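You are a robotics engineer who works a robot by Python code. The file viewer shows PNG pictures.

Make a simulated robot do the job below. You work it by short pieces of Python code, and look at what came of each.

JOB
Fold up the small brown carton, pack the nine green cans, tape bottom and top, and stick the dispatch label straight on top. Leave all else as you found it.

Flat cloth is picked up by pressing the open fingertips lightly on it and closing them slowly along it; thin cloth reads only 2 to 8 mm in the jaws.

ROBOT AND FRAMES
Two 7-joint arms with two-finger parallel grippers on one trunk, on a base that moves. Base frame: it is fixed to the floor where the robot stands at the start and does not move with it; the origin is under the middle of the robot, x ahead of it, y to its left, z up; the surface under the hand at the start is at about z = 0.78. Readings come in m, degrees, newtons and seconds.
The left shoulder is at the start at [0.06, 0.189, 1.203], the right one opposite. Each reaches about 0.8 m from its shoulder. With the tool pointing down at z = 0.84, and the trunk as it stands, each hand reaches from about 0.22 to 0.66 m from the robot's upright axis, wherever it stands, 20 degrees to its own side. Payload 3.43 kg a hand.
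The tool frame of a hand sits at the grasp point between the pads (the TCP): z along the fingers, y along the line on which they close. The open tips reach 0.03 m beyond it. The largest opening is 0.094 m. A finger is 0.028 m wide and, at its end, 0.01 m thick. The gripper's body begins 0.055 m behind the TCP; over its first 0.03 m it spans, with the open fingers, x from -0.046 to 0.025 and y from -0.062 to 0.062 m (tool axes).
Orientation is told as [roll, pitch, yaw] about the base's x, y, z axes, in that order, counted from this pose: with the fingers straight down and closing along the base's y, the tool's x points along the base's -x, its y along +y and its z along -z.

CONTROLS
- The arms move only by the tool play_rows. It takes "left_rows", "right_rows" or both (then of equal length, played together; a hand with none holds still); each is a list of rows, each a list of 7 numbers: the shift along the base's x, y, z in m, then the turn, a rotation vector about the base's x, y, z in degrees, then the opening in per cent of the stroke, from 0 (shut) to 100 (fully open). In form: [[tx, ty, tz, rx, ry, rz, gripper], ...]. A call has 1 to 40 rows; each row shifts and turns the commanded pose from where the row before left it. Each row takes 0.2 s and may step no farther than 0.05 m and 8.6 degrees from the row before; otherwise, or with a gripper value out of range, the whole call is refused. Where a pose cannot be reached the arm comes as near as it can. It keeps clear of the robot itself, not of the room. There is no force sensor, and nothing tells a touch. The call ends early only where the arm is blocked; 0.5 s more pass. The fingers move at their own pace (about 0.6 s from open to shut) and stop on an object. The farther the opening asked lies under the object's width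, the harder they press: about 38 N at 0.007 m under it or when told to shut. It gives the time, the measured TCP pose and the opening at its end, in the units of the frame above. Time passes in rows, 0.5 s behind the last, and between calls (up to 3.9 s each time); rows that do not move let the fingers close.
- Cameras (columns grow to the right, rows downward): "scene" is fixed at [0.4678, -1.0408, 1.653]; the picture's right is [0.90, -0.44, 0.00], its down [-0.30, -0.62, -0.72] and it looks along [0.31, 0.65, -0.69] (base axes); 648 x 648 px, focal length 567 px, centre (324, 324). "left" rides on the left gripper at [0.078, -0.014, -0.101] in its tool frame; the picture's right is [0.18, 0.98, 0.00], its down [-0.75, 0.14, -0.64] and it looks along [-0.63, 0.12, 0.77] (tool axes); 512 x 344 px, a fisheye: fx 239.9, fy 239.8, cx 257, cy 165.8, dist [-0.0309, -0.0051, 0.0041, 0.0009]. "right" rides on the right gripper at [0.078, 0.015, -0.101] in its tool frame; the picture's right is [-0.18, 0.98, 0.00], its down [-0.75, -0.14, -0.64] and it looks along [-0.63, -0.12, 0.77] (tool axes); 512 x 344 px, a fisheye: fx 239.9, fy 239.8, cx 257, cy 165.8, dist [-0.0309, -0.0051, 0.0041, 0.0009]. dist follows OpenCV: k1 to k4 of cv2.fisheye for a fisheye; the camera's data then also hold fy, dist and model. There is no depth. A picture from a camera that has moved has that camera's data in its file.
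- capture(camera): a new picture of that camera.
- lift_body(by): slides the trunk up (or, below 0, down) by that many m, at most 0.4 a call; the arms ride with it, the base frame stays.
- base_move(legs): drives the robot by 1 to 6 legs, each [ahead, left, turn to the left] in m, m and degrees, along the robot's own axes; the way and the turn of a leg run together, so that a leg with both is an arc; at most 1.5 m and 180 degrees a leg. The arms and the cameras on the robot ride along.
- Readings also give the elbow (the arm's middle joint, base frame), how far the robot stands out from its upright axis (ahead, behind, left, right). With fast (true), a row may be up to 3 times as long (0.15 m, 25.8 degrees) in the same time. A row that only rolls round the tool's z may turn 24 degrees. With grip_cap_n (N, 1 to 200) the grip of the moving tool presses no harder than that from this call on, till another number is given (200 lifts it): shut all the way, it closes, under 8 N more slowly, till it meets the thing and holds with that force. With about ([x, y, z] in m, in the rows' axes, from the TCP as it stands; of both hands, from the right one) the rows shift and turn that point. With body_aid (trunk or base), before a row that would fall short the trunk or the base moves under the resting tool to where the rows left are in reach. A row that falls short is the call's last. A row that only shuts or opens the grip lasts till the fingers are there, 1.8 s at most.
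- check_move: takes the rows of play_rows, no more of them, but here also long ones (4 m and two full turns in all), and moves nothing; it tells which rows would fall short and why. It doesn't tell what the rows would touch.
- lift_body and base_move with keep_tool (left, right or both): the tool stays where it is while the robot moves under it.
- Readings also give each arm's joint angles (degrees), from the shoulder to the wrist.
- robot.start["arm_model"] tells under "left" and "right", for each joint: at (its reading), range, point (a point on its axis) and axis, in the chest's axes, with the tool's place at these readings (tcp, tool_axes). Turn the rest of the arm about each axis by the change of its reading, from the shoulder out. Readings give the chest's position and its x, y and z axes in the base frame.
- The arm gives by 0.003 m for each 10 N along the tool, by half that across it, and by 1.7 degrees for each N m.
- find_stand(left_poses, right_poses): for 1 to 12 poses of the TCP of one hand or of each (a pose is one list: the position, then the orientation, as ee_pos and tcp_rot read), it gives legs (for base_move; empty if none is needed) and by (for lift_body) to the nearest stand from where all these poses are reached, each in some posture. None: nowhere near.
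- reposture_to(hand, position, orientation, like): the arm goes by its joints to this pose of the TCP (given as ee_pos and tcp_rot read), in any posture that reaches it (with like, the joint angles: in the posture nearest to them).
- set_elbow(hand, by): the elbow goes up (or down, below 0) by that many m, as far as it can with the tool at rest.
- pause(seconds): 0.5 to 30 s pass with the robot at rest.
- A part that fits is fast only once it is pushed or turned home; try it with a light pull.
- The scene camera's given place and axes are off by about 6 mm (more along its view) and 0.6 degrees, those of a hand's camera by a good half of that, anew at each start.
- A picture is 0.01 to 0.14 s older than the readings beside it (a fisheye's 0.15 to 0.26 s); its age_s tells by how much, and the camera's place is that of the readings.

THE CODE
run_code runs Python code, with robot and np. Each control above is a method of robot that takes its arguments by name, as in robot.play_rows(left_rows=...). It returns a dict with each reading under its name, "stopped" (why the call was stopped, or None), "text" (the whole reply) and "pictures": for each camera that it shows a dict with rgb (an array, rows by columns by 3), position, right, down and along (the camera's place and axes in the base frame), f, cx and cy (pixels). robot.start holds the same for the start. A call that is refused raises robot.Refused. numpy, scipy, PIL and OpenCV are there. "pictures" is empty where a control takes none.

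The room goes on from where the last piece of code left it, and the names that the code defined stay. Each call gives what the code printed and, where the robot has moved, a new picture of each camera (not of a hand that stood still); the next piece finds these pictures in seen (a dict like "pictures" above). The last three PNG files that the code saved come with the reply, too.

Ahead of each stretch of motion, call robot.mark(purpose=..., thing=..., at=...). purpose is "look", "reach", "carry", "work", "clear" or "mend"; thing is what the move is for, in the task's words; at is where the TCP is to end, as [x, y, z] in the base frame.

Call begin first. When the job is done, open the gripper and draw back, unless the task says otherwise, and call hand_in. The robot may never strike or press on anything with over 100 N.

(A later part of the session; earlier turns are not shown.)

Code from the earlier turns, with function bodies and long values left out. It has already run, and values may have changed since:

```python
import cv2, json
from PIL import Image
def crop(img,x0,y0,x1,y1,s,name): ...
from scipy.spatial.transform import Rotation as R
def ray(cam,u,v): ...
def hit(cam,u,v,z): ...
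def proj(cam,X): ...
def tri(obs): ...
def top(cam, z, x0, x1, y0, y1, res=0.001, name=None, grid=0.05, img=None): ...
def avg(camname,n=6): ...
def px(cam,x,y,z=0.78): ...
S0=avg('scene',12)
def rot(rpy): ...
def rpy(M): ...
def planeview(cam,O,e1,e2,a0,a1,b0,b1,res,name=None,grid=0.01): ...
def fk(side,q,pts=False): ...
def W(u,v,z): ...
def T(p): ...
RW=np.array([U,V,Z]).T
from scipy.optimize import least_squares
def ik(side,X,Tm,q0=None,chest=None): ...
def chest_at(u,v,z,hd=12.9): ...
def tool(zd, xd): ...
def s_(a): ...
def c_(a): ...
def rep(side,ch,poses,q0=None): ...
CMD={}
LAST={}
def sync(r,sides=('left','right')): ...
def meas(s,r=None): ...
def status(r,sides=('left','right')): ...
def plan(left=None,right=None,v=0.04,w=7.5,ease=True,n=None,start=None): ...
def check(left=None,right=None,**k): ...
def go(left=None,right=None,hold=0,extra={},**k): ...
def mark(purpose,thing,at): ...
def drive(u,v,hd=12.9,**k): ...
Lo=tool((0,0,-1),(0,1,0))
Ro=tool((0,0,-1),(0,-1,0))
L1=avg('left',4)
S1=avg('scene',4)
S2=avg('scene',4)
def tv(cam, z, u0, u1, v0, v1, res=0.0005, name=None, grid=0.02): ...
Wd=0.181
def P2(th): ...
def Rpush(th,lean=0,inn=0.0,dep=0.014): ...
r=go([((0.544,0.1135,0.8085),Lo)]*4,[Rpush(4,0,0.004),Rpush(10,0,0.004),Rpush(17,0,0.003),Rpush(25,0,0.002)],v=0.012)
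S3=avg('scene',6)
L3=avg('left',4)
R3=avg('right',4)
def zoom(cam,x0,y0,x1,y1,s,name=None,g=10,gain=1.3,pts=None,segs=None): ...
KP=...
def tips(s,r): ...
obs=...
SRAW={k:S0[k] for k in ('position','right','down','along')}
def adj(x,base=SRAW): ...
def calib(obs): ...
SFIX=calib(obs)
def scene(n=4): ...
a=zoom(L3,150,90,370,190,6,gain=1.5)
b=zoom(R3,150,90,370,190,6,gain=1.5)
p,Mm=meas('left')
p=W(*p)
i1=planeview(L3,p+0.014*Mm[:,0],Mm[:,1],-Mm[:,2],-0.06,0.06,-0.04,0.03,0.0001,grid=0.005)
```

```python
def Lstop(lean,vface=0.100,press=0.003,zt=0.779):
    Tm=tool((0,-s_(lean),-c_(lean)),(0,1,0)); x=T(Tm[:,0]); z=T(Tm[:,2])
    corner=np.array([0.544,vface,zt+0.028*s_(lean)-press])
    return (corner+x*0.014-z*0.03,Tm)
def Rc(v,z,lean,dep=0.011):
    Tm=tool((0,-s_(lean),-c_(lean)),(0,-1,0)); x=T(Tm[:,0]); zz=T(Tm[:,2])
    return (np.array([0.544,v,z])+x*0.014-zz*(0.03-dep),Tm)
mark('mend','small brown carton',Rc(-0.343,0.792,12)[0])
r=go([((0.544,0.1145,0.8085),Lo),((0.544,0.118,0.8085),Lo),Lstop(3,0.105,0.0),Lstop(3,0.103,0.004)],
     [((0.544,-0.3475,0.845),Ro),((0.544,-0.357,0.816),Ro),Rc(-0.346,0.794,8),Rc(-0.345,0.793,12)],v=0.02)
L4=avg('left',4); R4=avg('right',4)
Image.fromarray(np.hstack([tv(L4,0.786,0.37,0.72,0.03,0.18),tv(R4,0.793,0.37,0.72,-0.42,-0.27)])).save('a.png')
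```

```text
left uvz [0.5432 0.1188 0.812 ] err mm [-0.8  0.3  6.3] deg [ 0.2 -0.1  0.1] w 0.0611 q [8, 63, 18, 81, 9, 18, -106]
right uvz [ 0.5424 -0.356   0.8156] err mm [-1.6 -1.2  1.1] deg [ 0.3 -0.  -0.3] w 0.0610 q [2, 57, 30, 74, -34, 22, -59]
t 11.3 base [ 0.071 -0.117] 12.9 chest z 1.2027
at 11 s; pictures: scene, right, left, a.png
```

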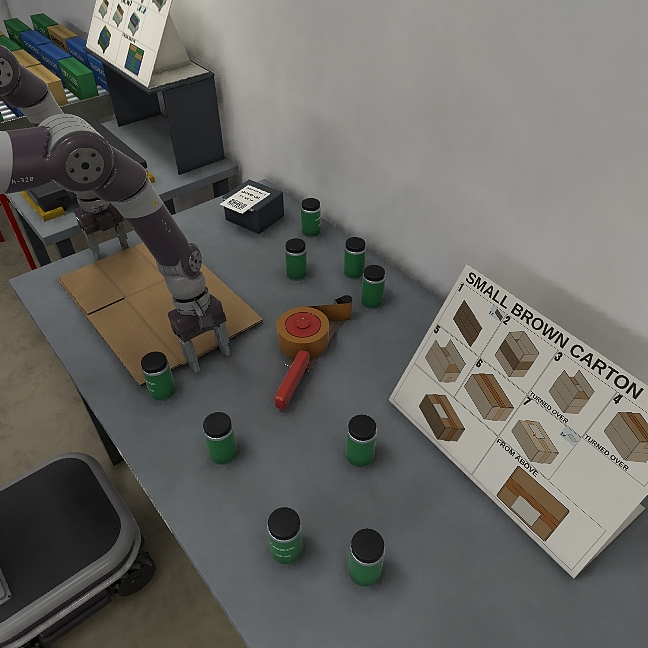

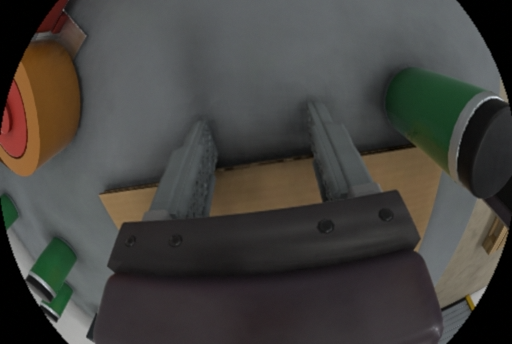

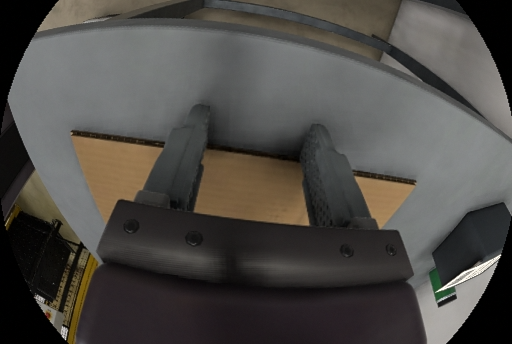

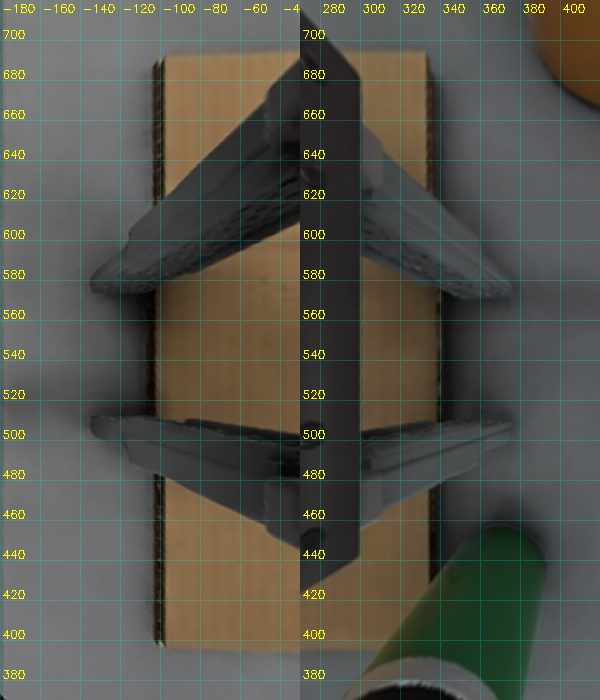

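```python
r=go([Lstop(3,0.108,0.002)],None,v=0.01)
mark('work','small brown carton',Rc(-0.323,0.80,12)[0])
r=go(None,[Rc(-0.334,0.793,12),Rc(-0.328,0.795,12),Rc(-0.322,0.801,12)],v=0.006)
r=LAST['r']; status(r)
```

```text
left uvz [0.5441 0.1208 0.8102] err mm [ 0.1 -2.8  2.5] deg [-0.3  0.1  0.1] w 0.0611 q [8, 63, 18, 81, 11, 18, -108]
t 11.9 base [ 0.071 -0.117] 12.9 chest z 1.2024
right uvz [ 0.5424 -0.3361  0.8239] err mm [-1.6 -4.3  1.4] deg [-0.5  0.1 -0.1] w 0.0610 q [-2, 56, 30, 75, -34, 23, -56]
t 13.4 base [ 0.071 -0.117] 12.9 chest z 1.2029
left uvz [0.5441 0.1267 0.8106] err mm [0.1 3.2 2.9] deg [ 0.5 -0.  -0.1] w 0.0610 q [8, 63, 18, 81, 8, 18, -106]
right uvz [ 0.5424 -0.3361  0.8239] err mm [-1.6 -4.3  1.4] deg [-0.5  0.1 -0.1] w 0.0610 q [-2, 56, 30, 75, -34, 23, -56]
t 13.4 base [ 0.071 -0.117] 12.9 chest z 1.2029
at 14 s; pictures: scene, right, left
```

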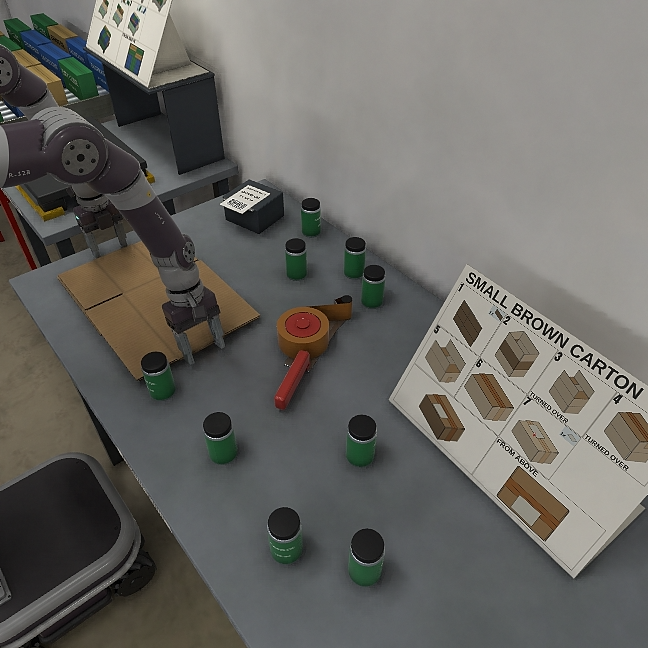

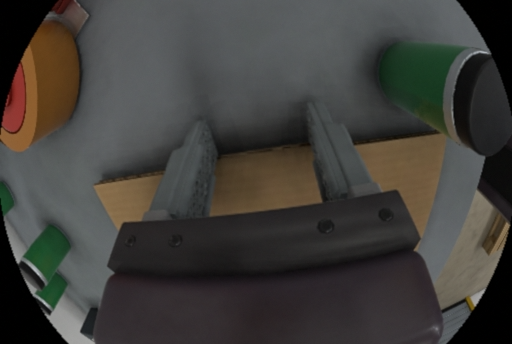

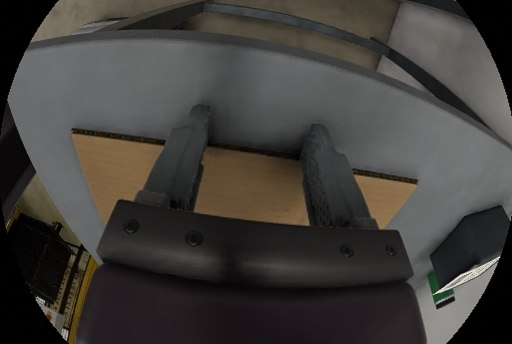

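```python
S5=scene(8)
zoom(S5,45,225,275,400,6,'a.png')
for nm,(u,v),uu in [('C',(85,311),0.396),('B',(122.5,293.5),0.49)]:
    d=T(ray(S5,u,v)); p=T(S5['position']); print(nm,p+d*(uu-p[0])/d[0])
```

```text
C [ 0.396      -0.08940599  0.81218309]
B [ 0.49       -0.06629835  0.79486023]
at 14 s; pictures: a.png
```

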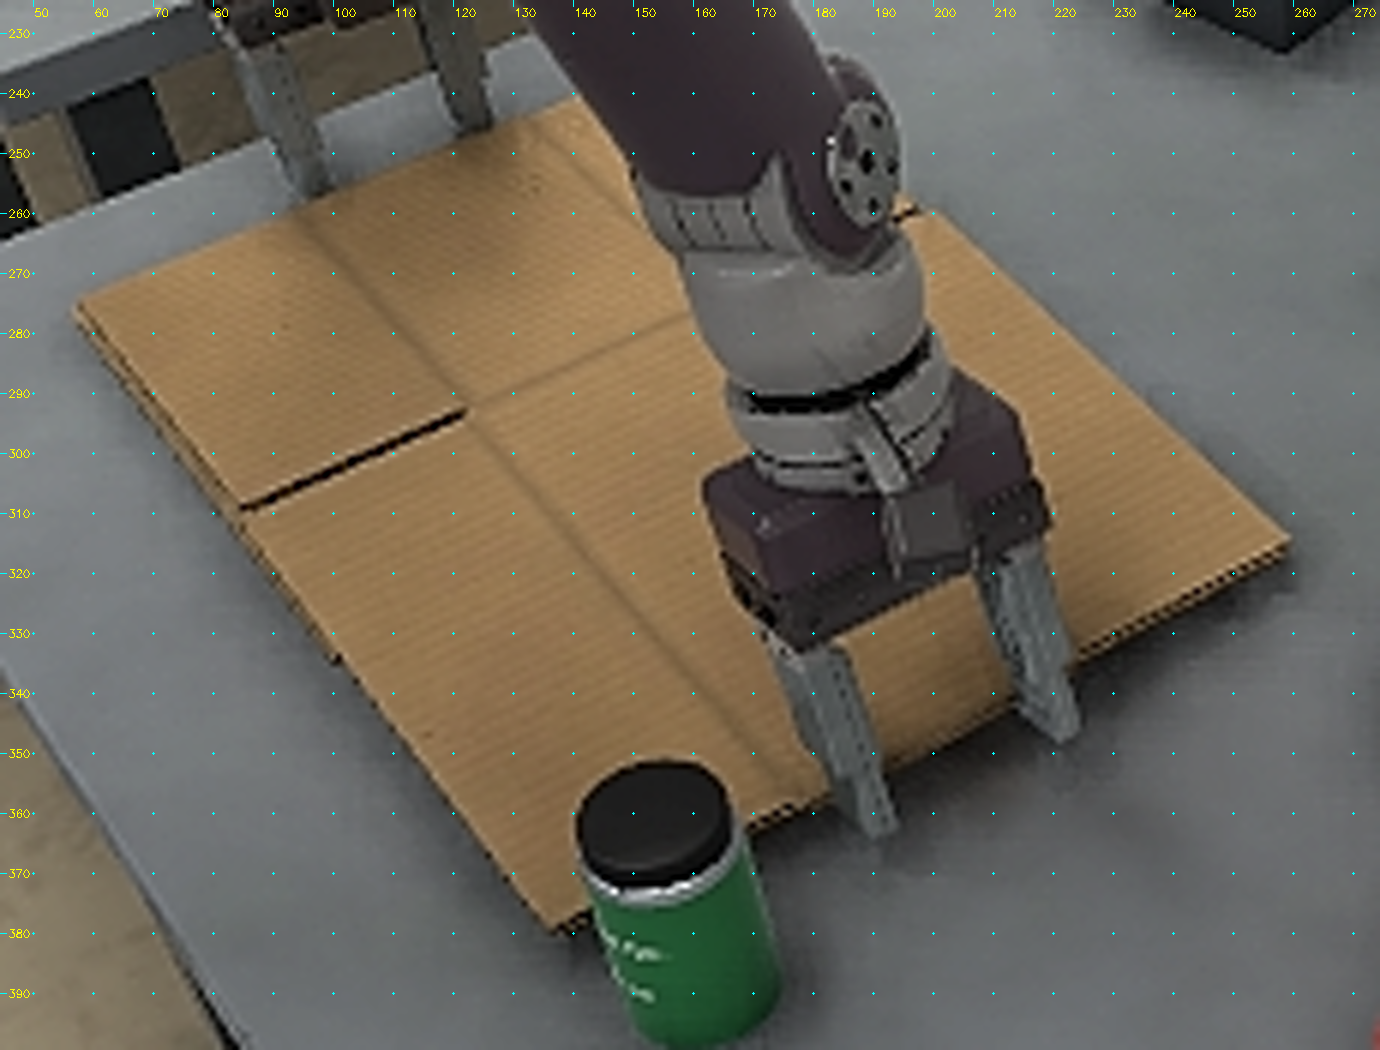

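```python
def onv(cam,x,y,v):
    d=T(ray(cam,x,y)); p=T(cam['position']); return (p+d*(v-p[1])/d[1]).round(4)
def onu(cam,x,y,u):
    d=T(ray(cam,x,y)); p=T(cam['position']); return (p+d*(u-p[0])/d[0]).round(4)
def onz(cam,x,y,z): return T(hit(cam,x,y,z)).round(4)
for nm,a,b,v in [('F',(57.3,277.3),(57.3,274.5),0.096),('C',(87,314.8),(84.3,309.3),-0.081),('B',(125,297.3),(122.3,292.8),-0.081),('far slot',(200.3,263.2),(198,259.2),-0.081),('G',(139,385),(136,379.5),-0.336),('E',(262.5,318.8),(259.5,314.2),-0.336)]:
    print(nm,onv(S0,*a,v),onv(S5,*b,v+0.0115))
L5=avg('left',4); R5=avg('right',4)
Image.fromarray(np.hstack([tv(L5,0.7865,0.37,0.72,0.03,0.18,0.0004),tv(R5,0.80,0.37,0.72,-0.40,-0.25,0.0004)])).save('a.png')
```

```text
F [0.3981 0.096  0.7877] [0.4023 0.1075 0.7868]
C [ 0.3984 -0.081   0.7932] [ 0.3994 -0.0695  0.801 ]
B [ 0.4889 -0.081   0.7939] [ 0.4892 -0.0695  0.7996]
far slot [ 0.6866 -0.081   0.7937] [ 0.6878 -0.0695  0.7985]
G [ 0.3957 -0.336   0.791 ] [ 0.3964 -0.3245  0.7966]
E [ 0.6918 -0.336   0.7909] [ 0.6923 -0.3245  0.7961]
at 14 s; pictures: a.png
```

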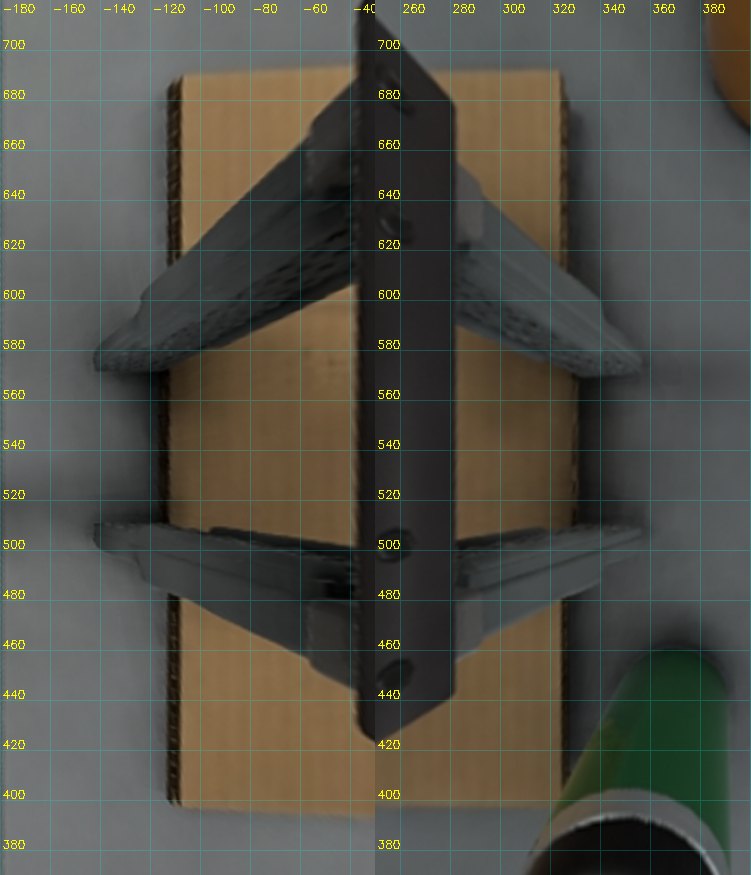

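```python
V1=-0.1475
def Rarc(th,lean,inn,dep=0.013): return Rc(V1-0.181*c_(th)+inn,0.787+0.181*s_(th),lean,dep)
mark('work','small brown carton',Rarc(35,15,0)[0])
r=go(None,[Rarc(7,12,0.006,0.011),Rarc(12,12,0.004,0.011),Rarc(20,13,0.002,0.012),Rarc(28,14,0.001),Rarc(35,15,0.0)],v=0.015)
status(r)
```

```text
right uvz [ 0.5435 -0.3056  0.9136] err mm [-0.5 -0.8  2.7] deg [-0.   0.  -0.1] w 0.0610 q [-7, 42, 28, 84, -30, 31, -56]
t 15.7 base [ 0.071 -0.117] 12.9 chest z 1.2022
left uvz [0.544  0.1256 0.8103] err mm [-0.   2.1  2.6] deg [0.5 0.  0. ] w 0.0610 q [8, 63, 18, 81, 8, 18, -106]
right uvz [ 0.5435 -0.3056  0.9136] err mm [-0.5 -0.8  2.7] deg [-0.   0.  -0.1] w 0.0610 q [-7, 42, 28, 84, -30, 31, -56]
t 15.7 base [ 0.071 -0.117] 12.9 chest z 1.2022
at 16 s; pictures: scene, right
```

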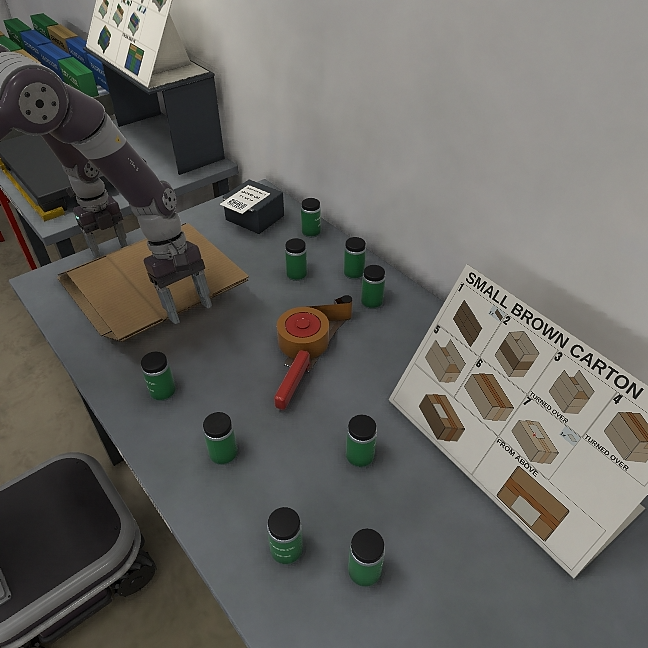

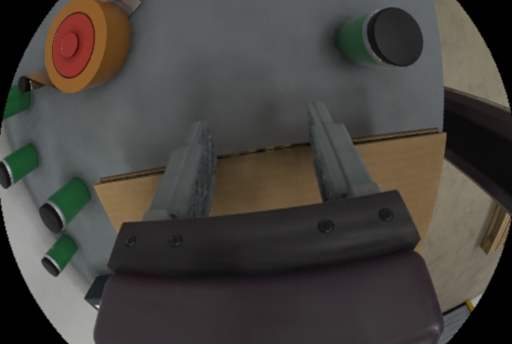

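```python
def Larc(th,lean):
    h=0.028*s_(lean); return Lstop(lean,0.110-max(h-0.003,0)/np.tan(np.radians(th))+0.0*h,0.0005,0.780)
V1=-0.149
seq=[(45,6,17,0.018),(60,14,19,0.021),(75,23,20,0.022),(90,31,20,0.022),(104,38,20,0.022)]
lw=[Larc(a,b) for a,b,c,d in seq]; rw=[Rarc(a,c,-0.003*s_(a)**2,d) for a,b,c,d in seq]
print([x[0].round(3) for x in lw],[x[0].round(3) for x in rw])
check(lw,rw,v=0.02,w=4)
print(onz(L1,335,12,0.78),onz(L1,300,150,0.78),onz(L1,362,50,0.8))
```

```text
[array([0.544, 0.127, 0.811]), array([0.544, 0.129, 0.812]), array([0.544, 0.132, 0.813]), array([0.544, 0.137, 0.812]), array([0.544, 0.143, 0.812])] [array([ 0.544, -0.288,  0.931]), array([ 0.544, -0.252,  0.957]), array([ 0.544, -0.209,  0.974]), array([ 0.544, -0.162,  0.98 ]), array([ 0.544, -0.118,  0.975])]
12 rows: every row is in reach
[0.4405 0.3243 0.78  ] [0.72   0.3403 0.78  ] [0.4879 0.3808 0.8   ]
at 16 s; pictures: scene
```

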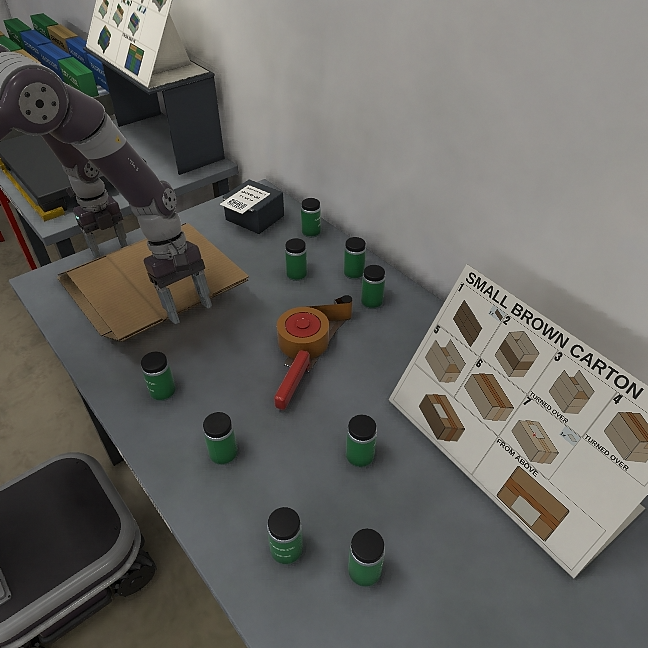

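```python
mark('work','small brown carton',rw[-1][0])
r=go(lw,rw,v=0.02,w=4)
```

```text
left uvz [0.5415 0.1467 0.8131] err mm [-2.5  3.7  1.3] deg [ 0.1 -0.1  0.2] w 0.0610 q [25, 74, 18, 63, 44, 53, -151]
right uvz [ 0.5439 -0.1107  0.9911] err mm [-0.1  7.7 16.2] deg [ 0.8 -0.2  0.3] w 0.0612 q [-32, 46, 18, 71, -20, 57, -46]
t 18.5 base [ 0.071 -0.117] 13.0 chest z 1.2021
at 19 s; pictures: scene, right, left
```

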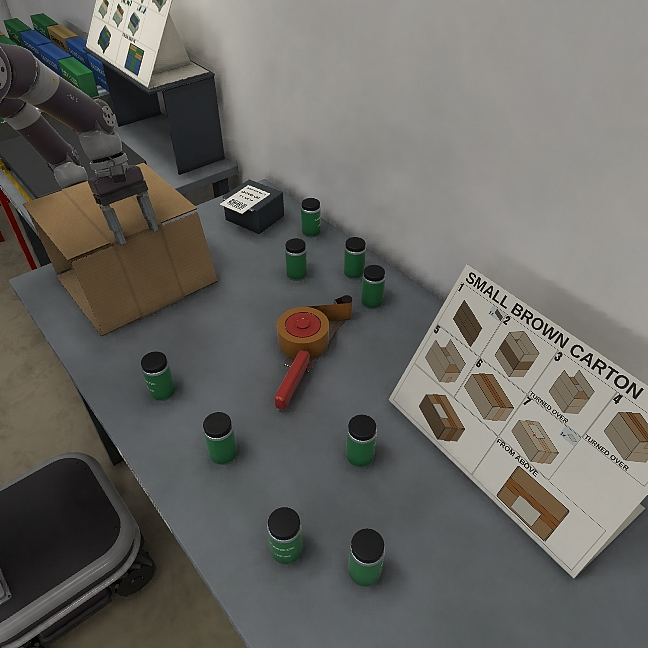

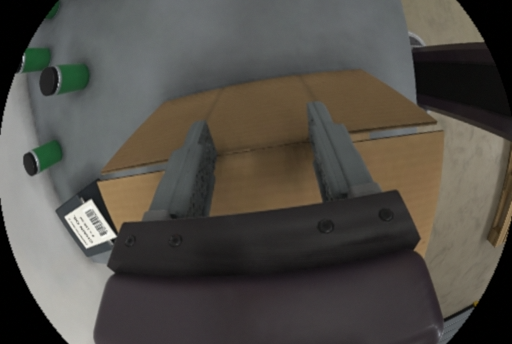

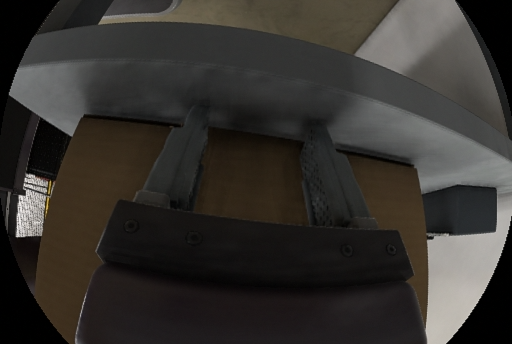

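```python
S6=scene(3); R6=avg('right',2)
mark('clear','small brown carton',(0.544,-0.21,0.99))
Tr=CMD['right'][1]
r=go(None,[((0.544,-0.114,0.990),Tr),Rarc(92,17,-0.004,0.008),Rarc(82,12,-0.004,0.008),Rarc(74,8,-0.006,0.008)],v=0.02,w=4)
S7=scene(3)
zoom(S7,0,130,260,350,4.5,'a.png',g=20)
```

```text
right uvz [ 0.5439 -0.2165  0.9855] err mm [-0.1 -0.8  0.8] deg [ 0.3 -0.2  0.1] w 0.0610 q [-15, 35, 21, 88, -12, 38, -64]
t 20.2 base [ 0.071 -0.117] 12.9 chest z 1.2021
at 20 s; pictures: scene, right, a.png
```

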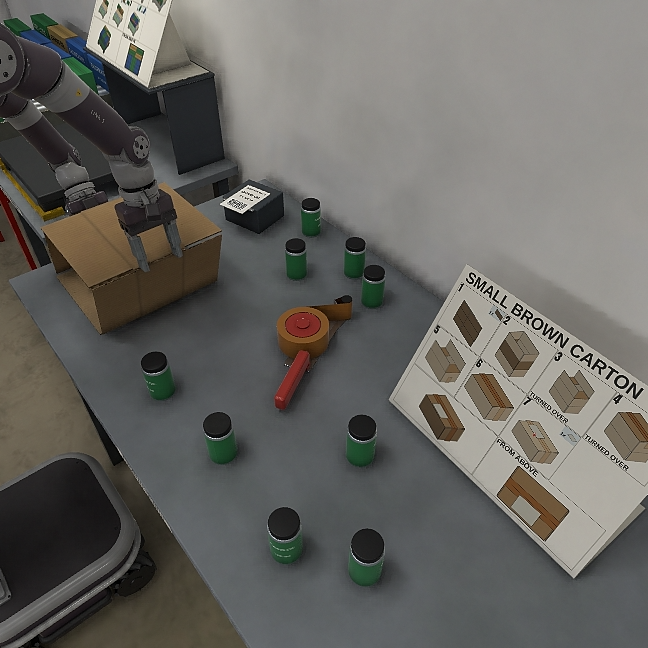

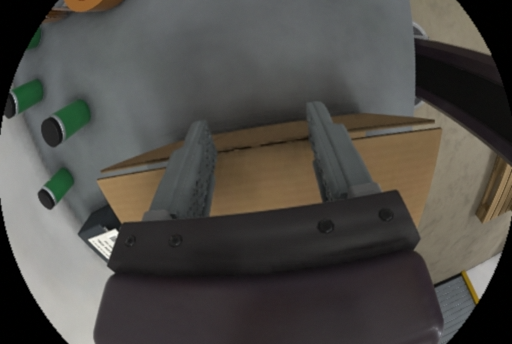

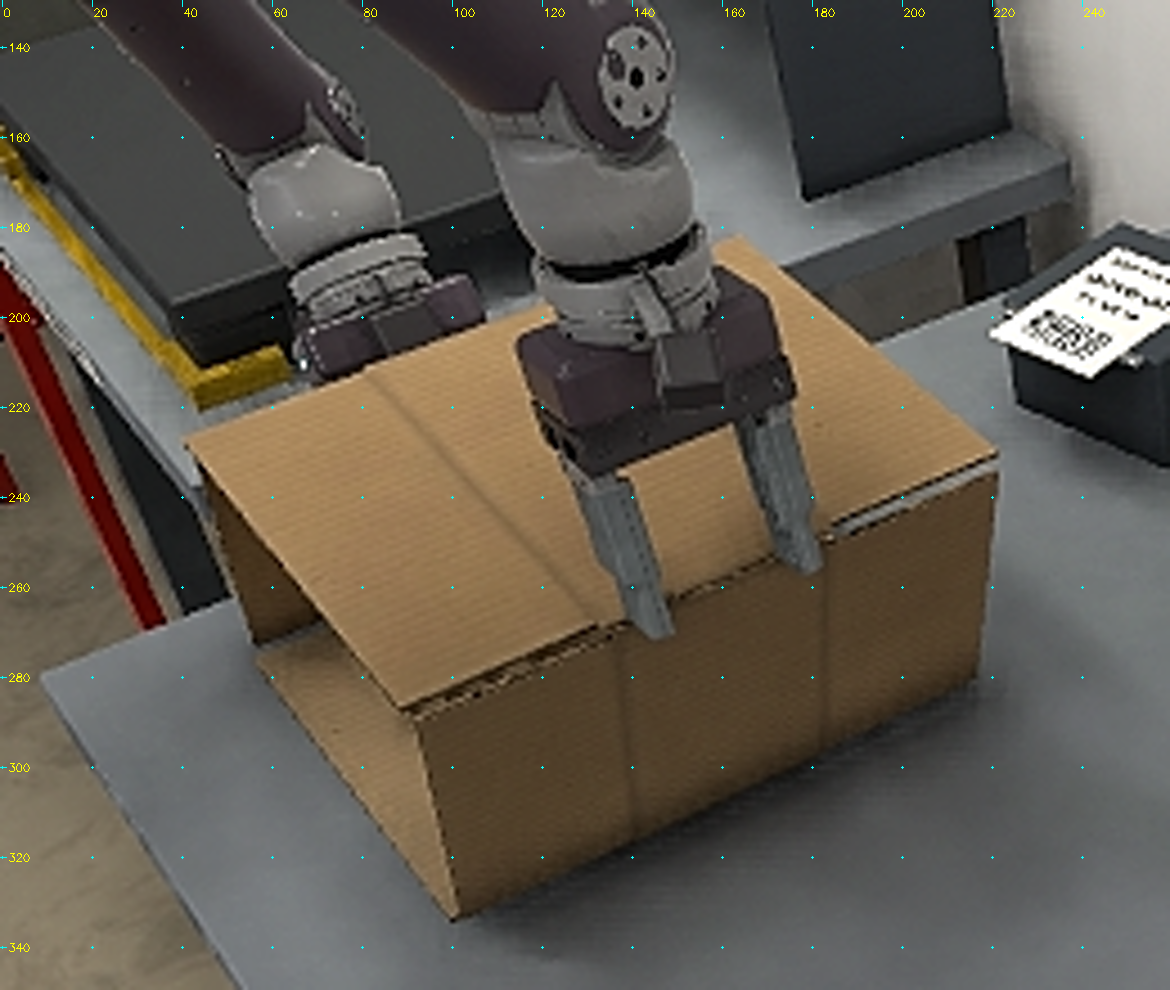

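```python
mark('clear','small brown carton',Rarc(54,2,-0.008,0.012)[0])
r=go(None,[Rarc(64,5,-0.007,0.010),Rarc(54,2,-0.008,0.012)],v=0.02,w=4)
S8=scene(3)
zoom(S8,0,130,260,350,4.5,'a.png',g=20)
```

```text
right uvz [ 0.5423 -0.2781  0.9537] err mm [-1.7 -1.3  1.8] deg [ 0.2 -0.1  0.1] w 0.0610 q [-4, 36, 24, 90, -4, 29, -83]
t 21.6 base [ 0.071 -0.117] 12.9 chest z 1.2022
at 22 s; pictures: scene, right, a.png
```

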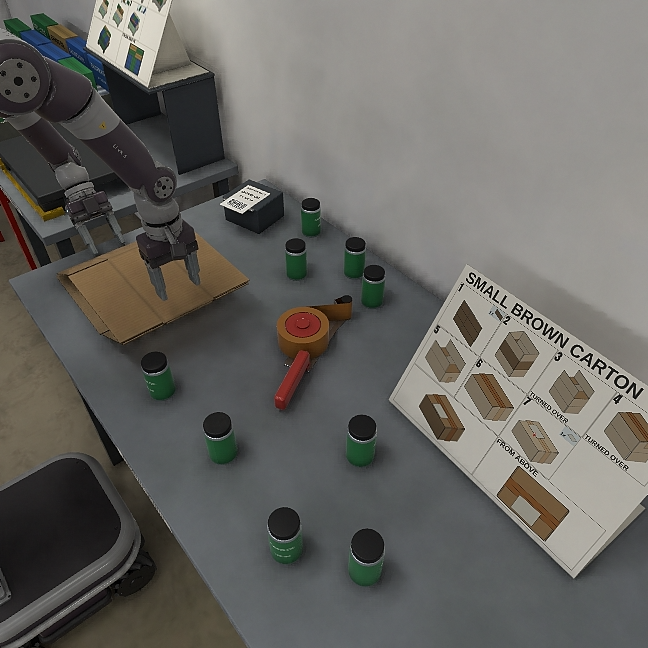

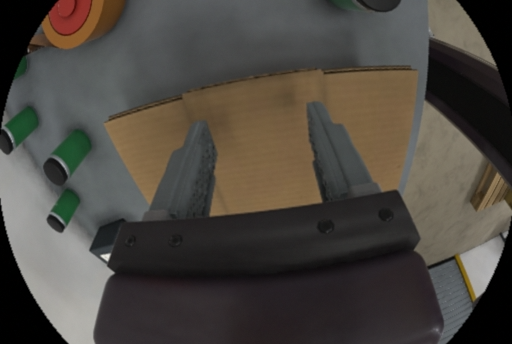

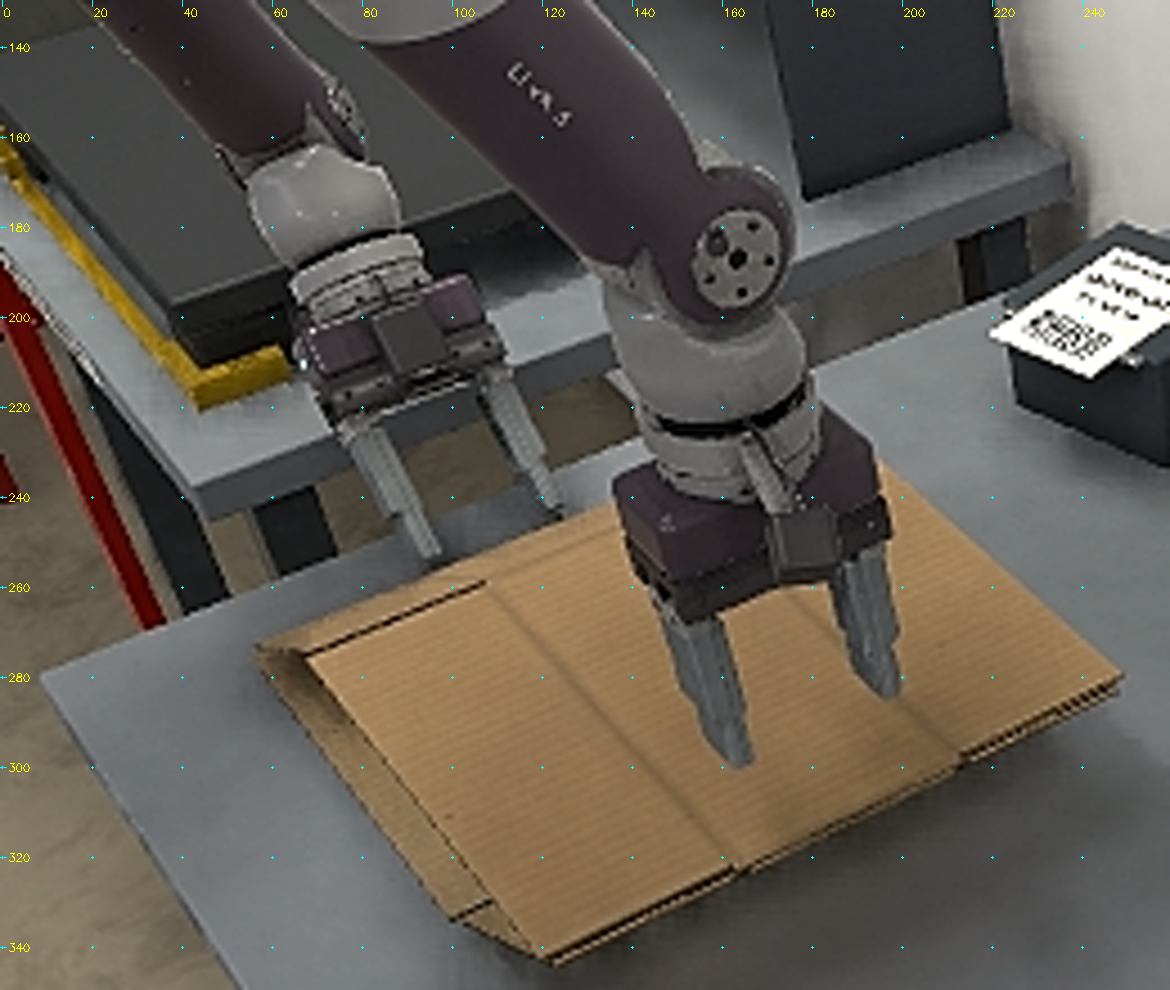

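```python
R8=avg('right',4)
LL,WW,HH,FF=0.259,0.181,0.108,0.092
def tube_lying(v0,th,uc=0.544,yaw=0):
    P=[np.array([0,0]),np.array([-LL,0]),np.array([-LL-WW*c_(th),WW*s_(th)]),np.array([-WW*c_(th),WW*s_(th)])]
    def X(a,p): return (uc+a*c_(yaw)-p[0]*s_(yaw),v0+p[0]*c_(yaw)+a*s_(yaw),0.783+p[1])
    sg=[]
    for i in range(4):
        sg.append((X(-0.146,P[i]),X(0.146,P[i])))
        for a in (-0.146,0.146): sg.append((X(a,P[i]),X(a,P[(i+1)%4])))
    return sg
print(tri([(S8,120,343),(R8,417,70)])[0]@RW, tri([(S8,248.7,279.5),(R8,105,122)])[0]@RW, onz(S8,100,333.5,0.783),onz(S8,57,276,0.783))
sg=tube_lying(0.110,29,0.545)
zoom(S8,30,200,270,360,5,'a.png',g=20,segs=sg); zoom(R8,80,40,460,240,3,'b.png',g=20,segs=sg)
def Tpinch(th,al=0):
    d=np.array([0,-c_(th),s_(th)]); return tool(np.array([c_(al),0,0])-s_(al)*d,-d)
for bu,bz in [(-0.05,1.2),(-0.05,1.1),(-0.12,1.2)]:
    ch=chest_at(bu,-0.119,bz); print(bu,bz)
    rep('left',ch,[('p30',(0.42,-0.012,0.853),Tpinch(30)),('p90',(0.42,0.11,0.923),Tpinch(90)),('lift',(0.42,0.08,1.08),tool((1,0,-1),(-1,0,-1))),('up',(0.45,0.03,1.05),tool((0,0,-1),(-1,0,0)))],np.array([0,60,40,100,0,-90,-60.]))
    rep('right',ch,[('p90',(0.42,-0.149,0.923),Tpinch(90)),('lift',(0.42,-0.18,1.08),tool((1,0,-1),(-1,0,-1))),('up',(0.45,-0.229,1.05),tool((0,0,-1),(-1,0,0)))],np.array([-30,60,40,100,30,-90,0.]))
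```

```text
[ 0.39629529 -0.29614539  0.87897092] [ 0.69347151 -0.29346997  0.87569372] [ 0.3982 -0.1431  0.783 ] [0.4004 0.1078 0.783 ]
-0.05 1.2
  left p30 [ -22.   80.   40.   79.   23. -108.  -53.] 0.0 0.0
  left p90 [  11.   66.   42.   96.  -12. -113.   -5.] 0.0 0.0
  left lift [  2.  15.  17. 131.  -4. -27.   2.] 0.0 0.0
  left up [-5. 39.  2. 95.  0. 45.  5.] 0.0 0.0
  right p90 [ -38.   65.   39.   89.   38. -100.    8.] 0.0 0.0
  right lift [-26.  18.  16. 125.  42. -27. -20.] 0.0 0.0
  right up [-10.  39.   2.  93.  -0.  46.  10.] 0.0 0.0
-0.05 1.1
  left p30 [ -21.   58.   44.   98.   23. -109.  -52.] 0.0 0.0
  left p90 [  11.   44.   43.  113.  -12. -110.   -4.] 0.0 0.0
  left lift [  2.   3.   7. 131. -19.  -5.  17.] 0.0 0.0
  left up [ -5.  34. -12. 100.   0.  54.   5.] 4.7 3.6
  right p90 [-38.  45.  38. 106.  38. -98.   6.] 0.0 0.0
  right lift [-26.  10.   1. 128.  87. -18. -68.] 0.0 0.0
  right up [ -17.   35.  -12.  100.  163.  -55. -154.] 4.4 14.2
-0.12 1.2
  left p30 [-16.  82.  31.  73.  17. -97. -58.] 0.0 0.0
  left p90 [   8.   68.   34.   89.   -9. -100.   -2.] 0.0 0.0
  left lift [  2.  23.  14. 116.  -4. -19.   3.] 0.0 0.0
  left up [ -4.  56. -12.  81.   0.  54.   4.] 1.4 1.1
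  right p90 [-30.  69.  32.  82.  30. -92.   1.] 0.0 0.0
  right lift [-21.  28.  10. 113.  47. -20. -30.] 0.0 0.0
  right up [ -9.  57. -12.  80.  -0.  54.   9.] 2.0 1.6
at 22 s; pictures: a.png, b.png
```

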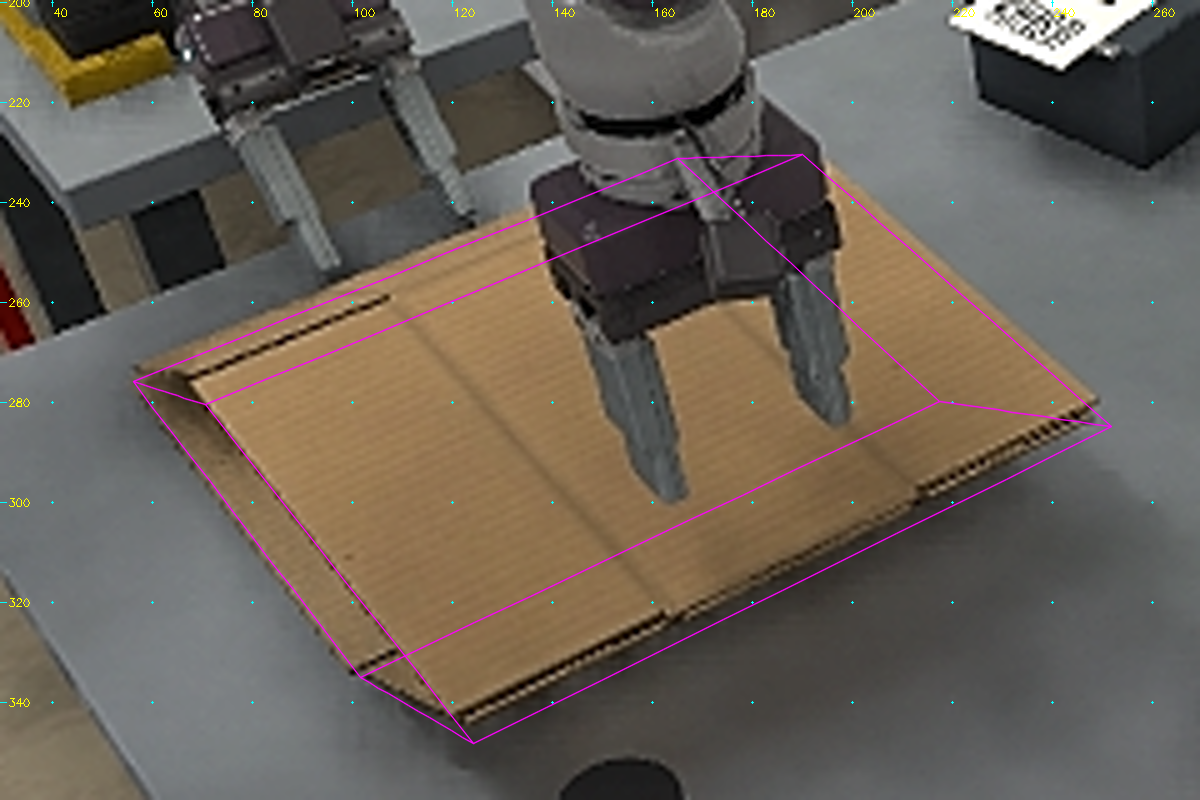

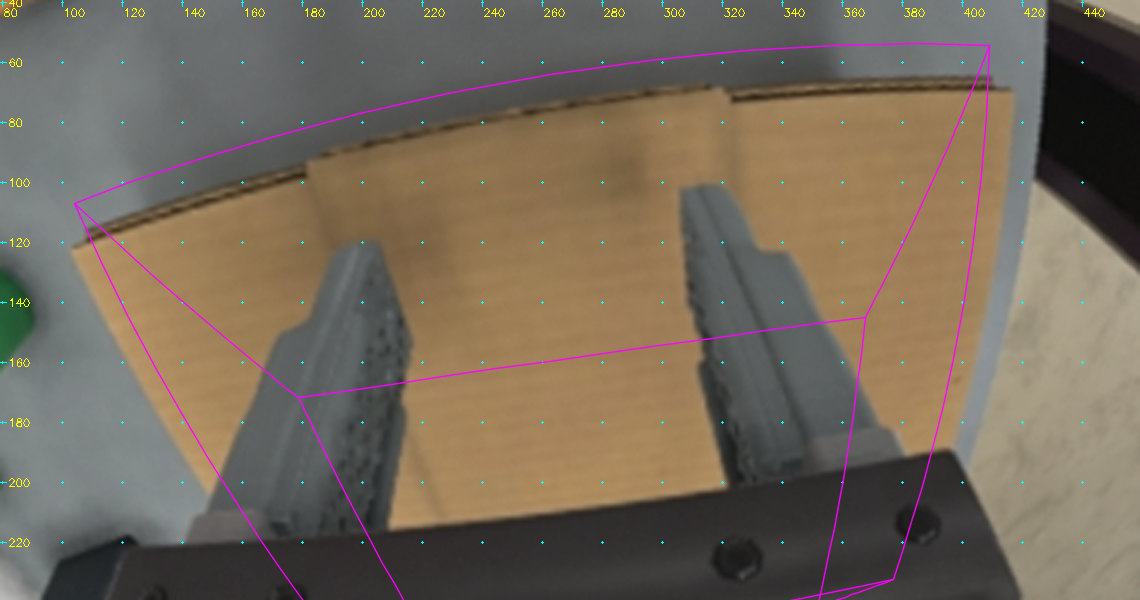

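```python
def flapL(th,s,u,v0=0.115,dz=0): return np.array([u,v0-s*c_(th)+0.0016*s_(th),0.783+s*s_(th)+0.0016*c_(th)+dz])
mark('reach','small brown carton',flapL(30,0.135,0.345))
r=go([((0.544,0.14,0.86),tool((0,-s_(20),-c_(20)),(0,1,0))),((0.53,0.10,0.94),Lo)],None)
r=drive(-0.11,-0.119); sync(r); status(r)
lw=[((0.345,0.045,0.91),tool((1,0,-1),(0,1,-0.2)),50),(flapL(30,0.135,0.345),Tpinch(30),40)]
rw=[((0.34,-0.25,0.96),tool((1,0,-1),(-0.5,-0.7,-0.5)),50),((0.34,-0.20,0.935),Tpinch(90),45)]
check(lw,rw)
```

```text
left uvz [0.5274 0.1    0.9422] err mm [-2.6 -0.   2.2] deg [-0.   0.   0.2] w 0.0610 q [4, 39, 20, 97, 0, 25, -94]
t 23.4 base [ 0.071 -0.117] 12.9 chest z 1.202
left uvz [0.3453 0.0998 0.9432] err mm [0. 0. 0.] deg [0. 0. 0.] w 0.0610 q [4, 39, 20, 97, 0, 24, -94]
right uvz [ 0.3598 -0.2801  0.9543] err mm [0. 0. 0.] deg [0. 0. 0.] w 0.0610 q [-4, 36, 24, 90, -4, 29, -82]
t 25.4 base [-0.113 -0.117] 12.9 chest z 1.2019
18 rows: every row is in reach
at 25 s; pictures: scene, right, left
```

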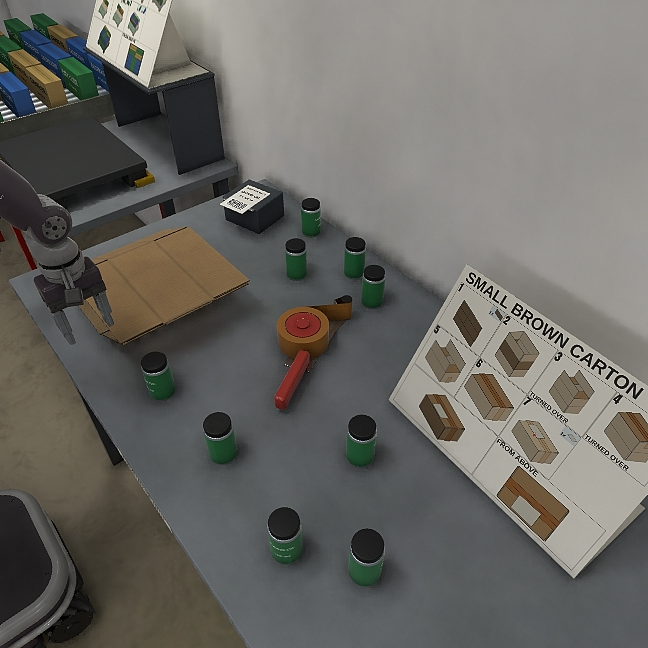

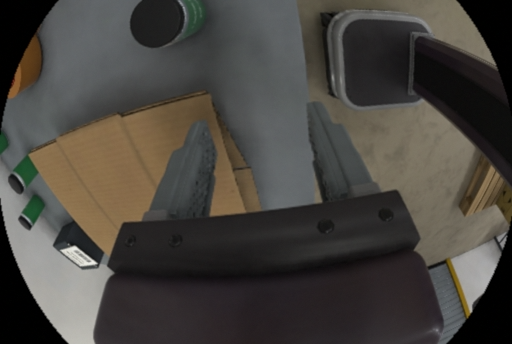

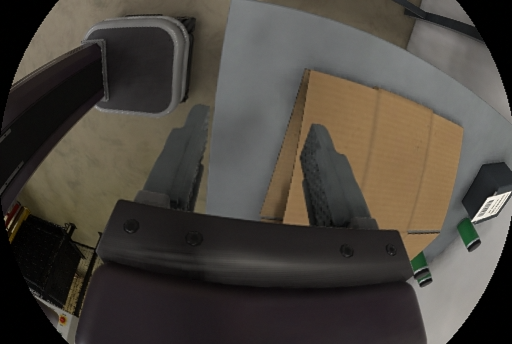

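```python
r=go(lw,rw)
L9=avg('left',3); R9=avg('right',3)
sg=tube_lying(0.115,30,0.544)
zoom(L9,0,0,512,260,2.6,'a.png',g=20,segs=sg,pts=[flapL(30,0.135,0.40)]); zoom(R9,0,0,512,260,2.6,'b.png',g=20,segs=sg)
```

```text
left uvz [ 0.3445 -0.0013  0.8514] err mm [-0.5 -0.2 -0.5] deg [ 0.   0.2 -0.2] w 0.0372 q [-21, 63, 81, 43, 21, -97, -58]
right uvz [ 0.3403 -0.199   0.9324] err mm [ 0.3  1.  -2.6] deg [-0.1  0.1 -0.1] w 0.0432 q [-30, 40, 84, 63, 30, -96, 4]
t 30.2 base [-0.113 -0.117] 12.9 chest z 1.2015
at 30 s; pictures: scene, right, left, a.png, b.png
```

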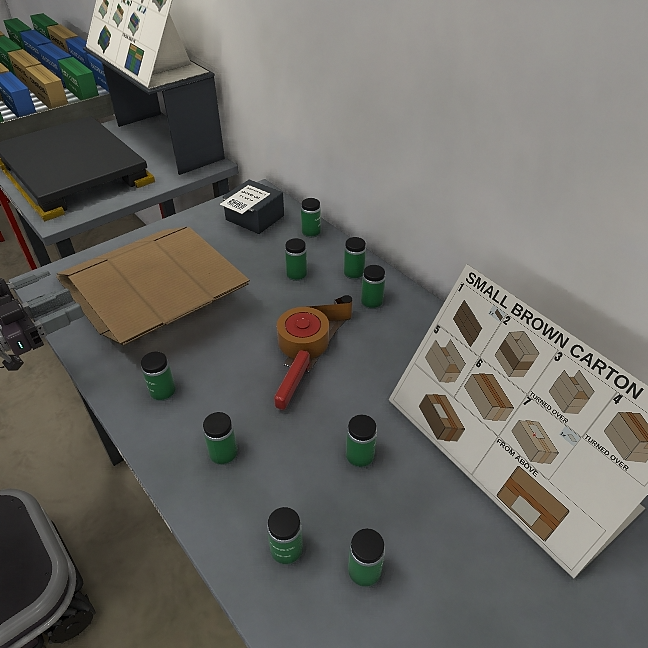

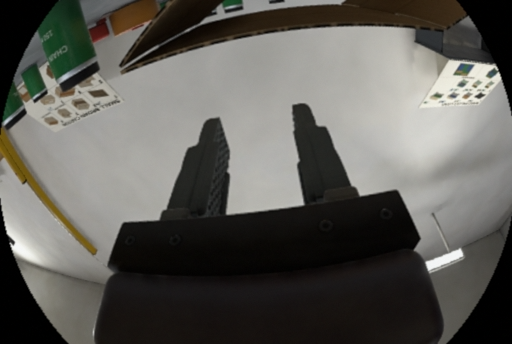

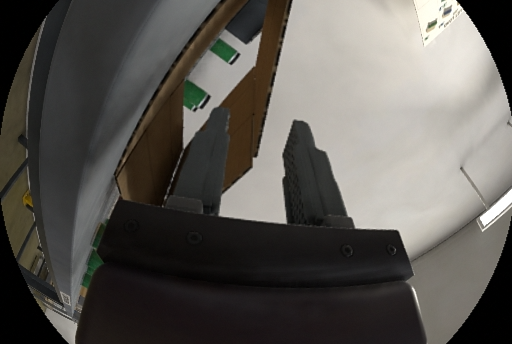

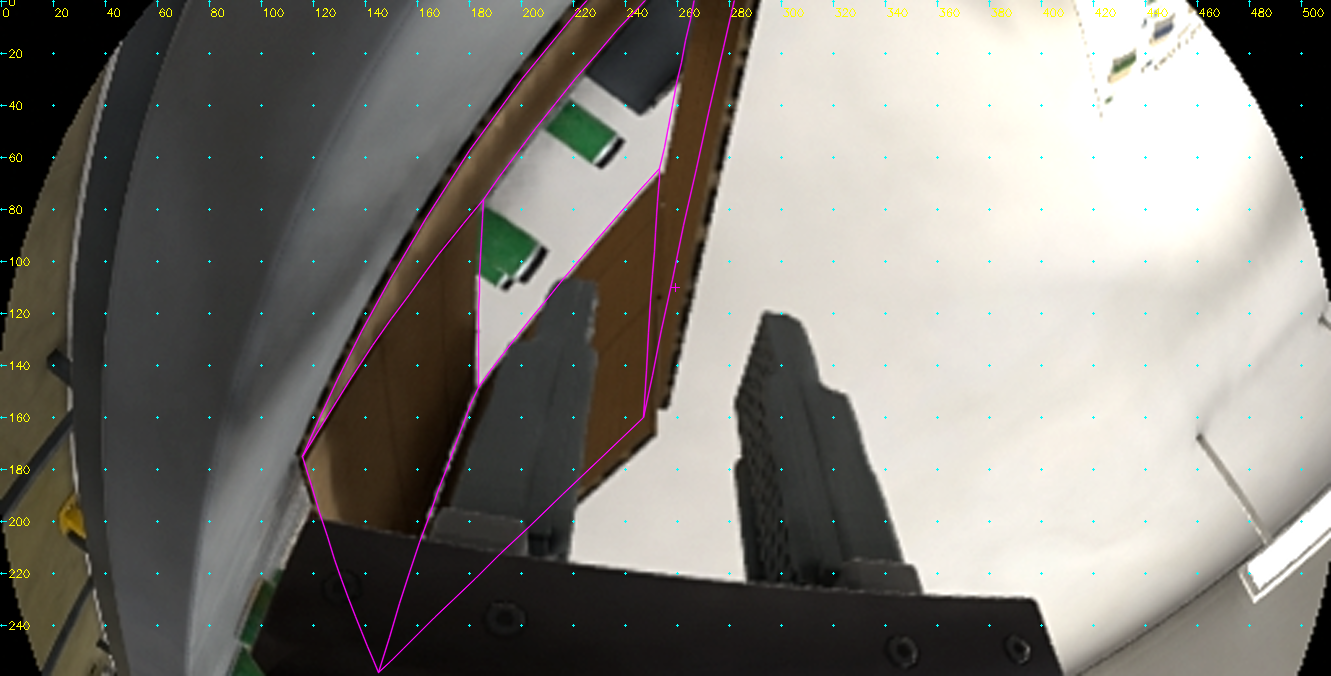

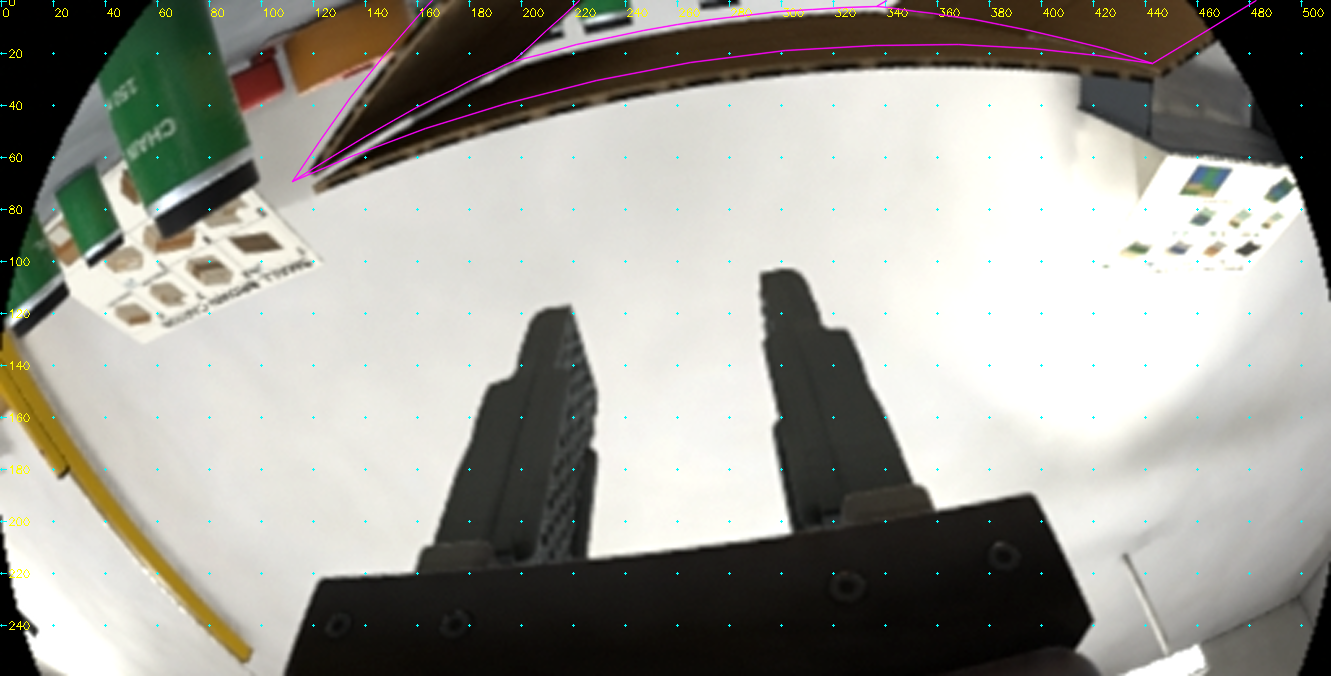

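```python
mark('reach','small brown carton',flapL(31.5,0.14,0.425))
r=go([(flapL(31.5,0.14,0.38),Tpinch(31.5),40),(flapL(31.5,0.14,0.425),Tpinch(31.5),30)],None,v=0.03)
r=go([(None,None,0)],None,n=1,hold=1)
mark('work','small brown carton',flapL(90,0.14,0.425,dz=0.003))
r=go([(flapL(a,0.14,0.425,dz=0.003),Tpinch(a),0) for a in (45,60,75,90)],None,w=6)
R10=avg('right',3); S10=scene(3)
sg=tube_lying(0.115,90,0.544)
zoom(S10,0,150,260,360,4.5,'a.png',g=20,segs=sg); zoom(R10,0,0,512,260,2.6,'b.png',g=20,segs=sg)
```

```text
left uvz [ 0.4262 -0.0048  0.8555] err mm [ 1.2 -1.2 -2. ] deg [0.3 1.  0.3] w 0.0280 q [-16, 66, 71, 38, 16, -85, -60]
t 31.6 base [-0.113 -0.117] 12.9 chest z 1.2017
left uvz [ 0.4264 -0.0038  0.8564] err mm [ 1.4 -0.3 -1.1] deg [0.6 0.4 0.2] w 0.0069 q [-16, 67, 71, 38, 16, -85, -60]
t 32.4 base [-0.113 -0.117] 12.9 chest z 1.2017
left uvz [0.4265 0.1169 0.9247] err mm [ 1.5  0.3 -1.3] deg [ 0.2  0.  -0.2] w 0.0069 q [9, 46, 80, 50, -9, -86, 0]
t 35.2 base [-0.113 -0.117] 12.9 chest z 1.2024
at 35 s; pictures: scene, right, left, a.png, b.png
```

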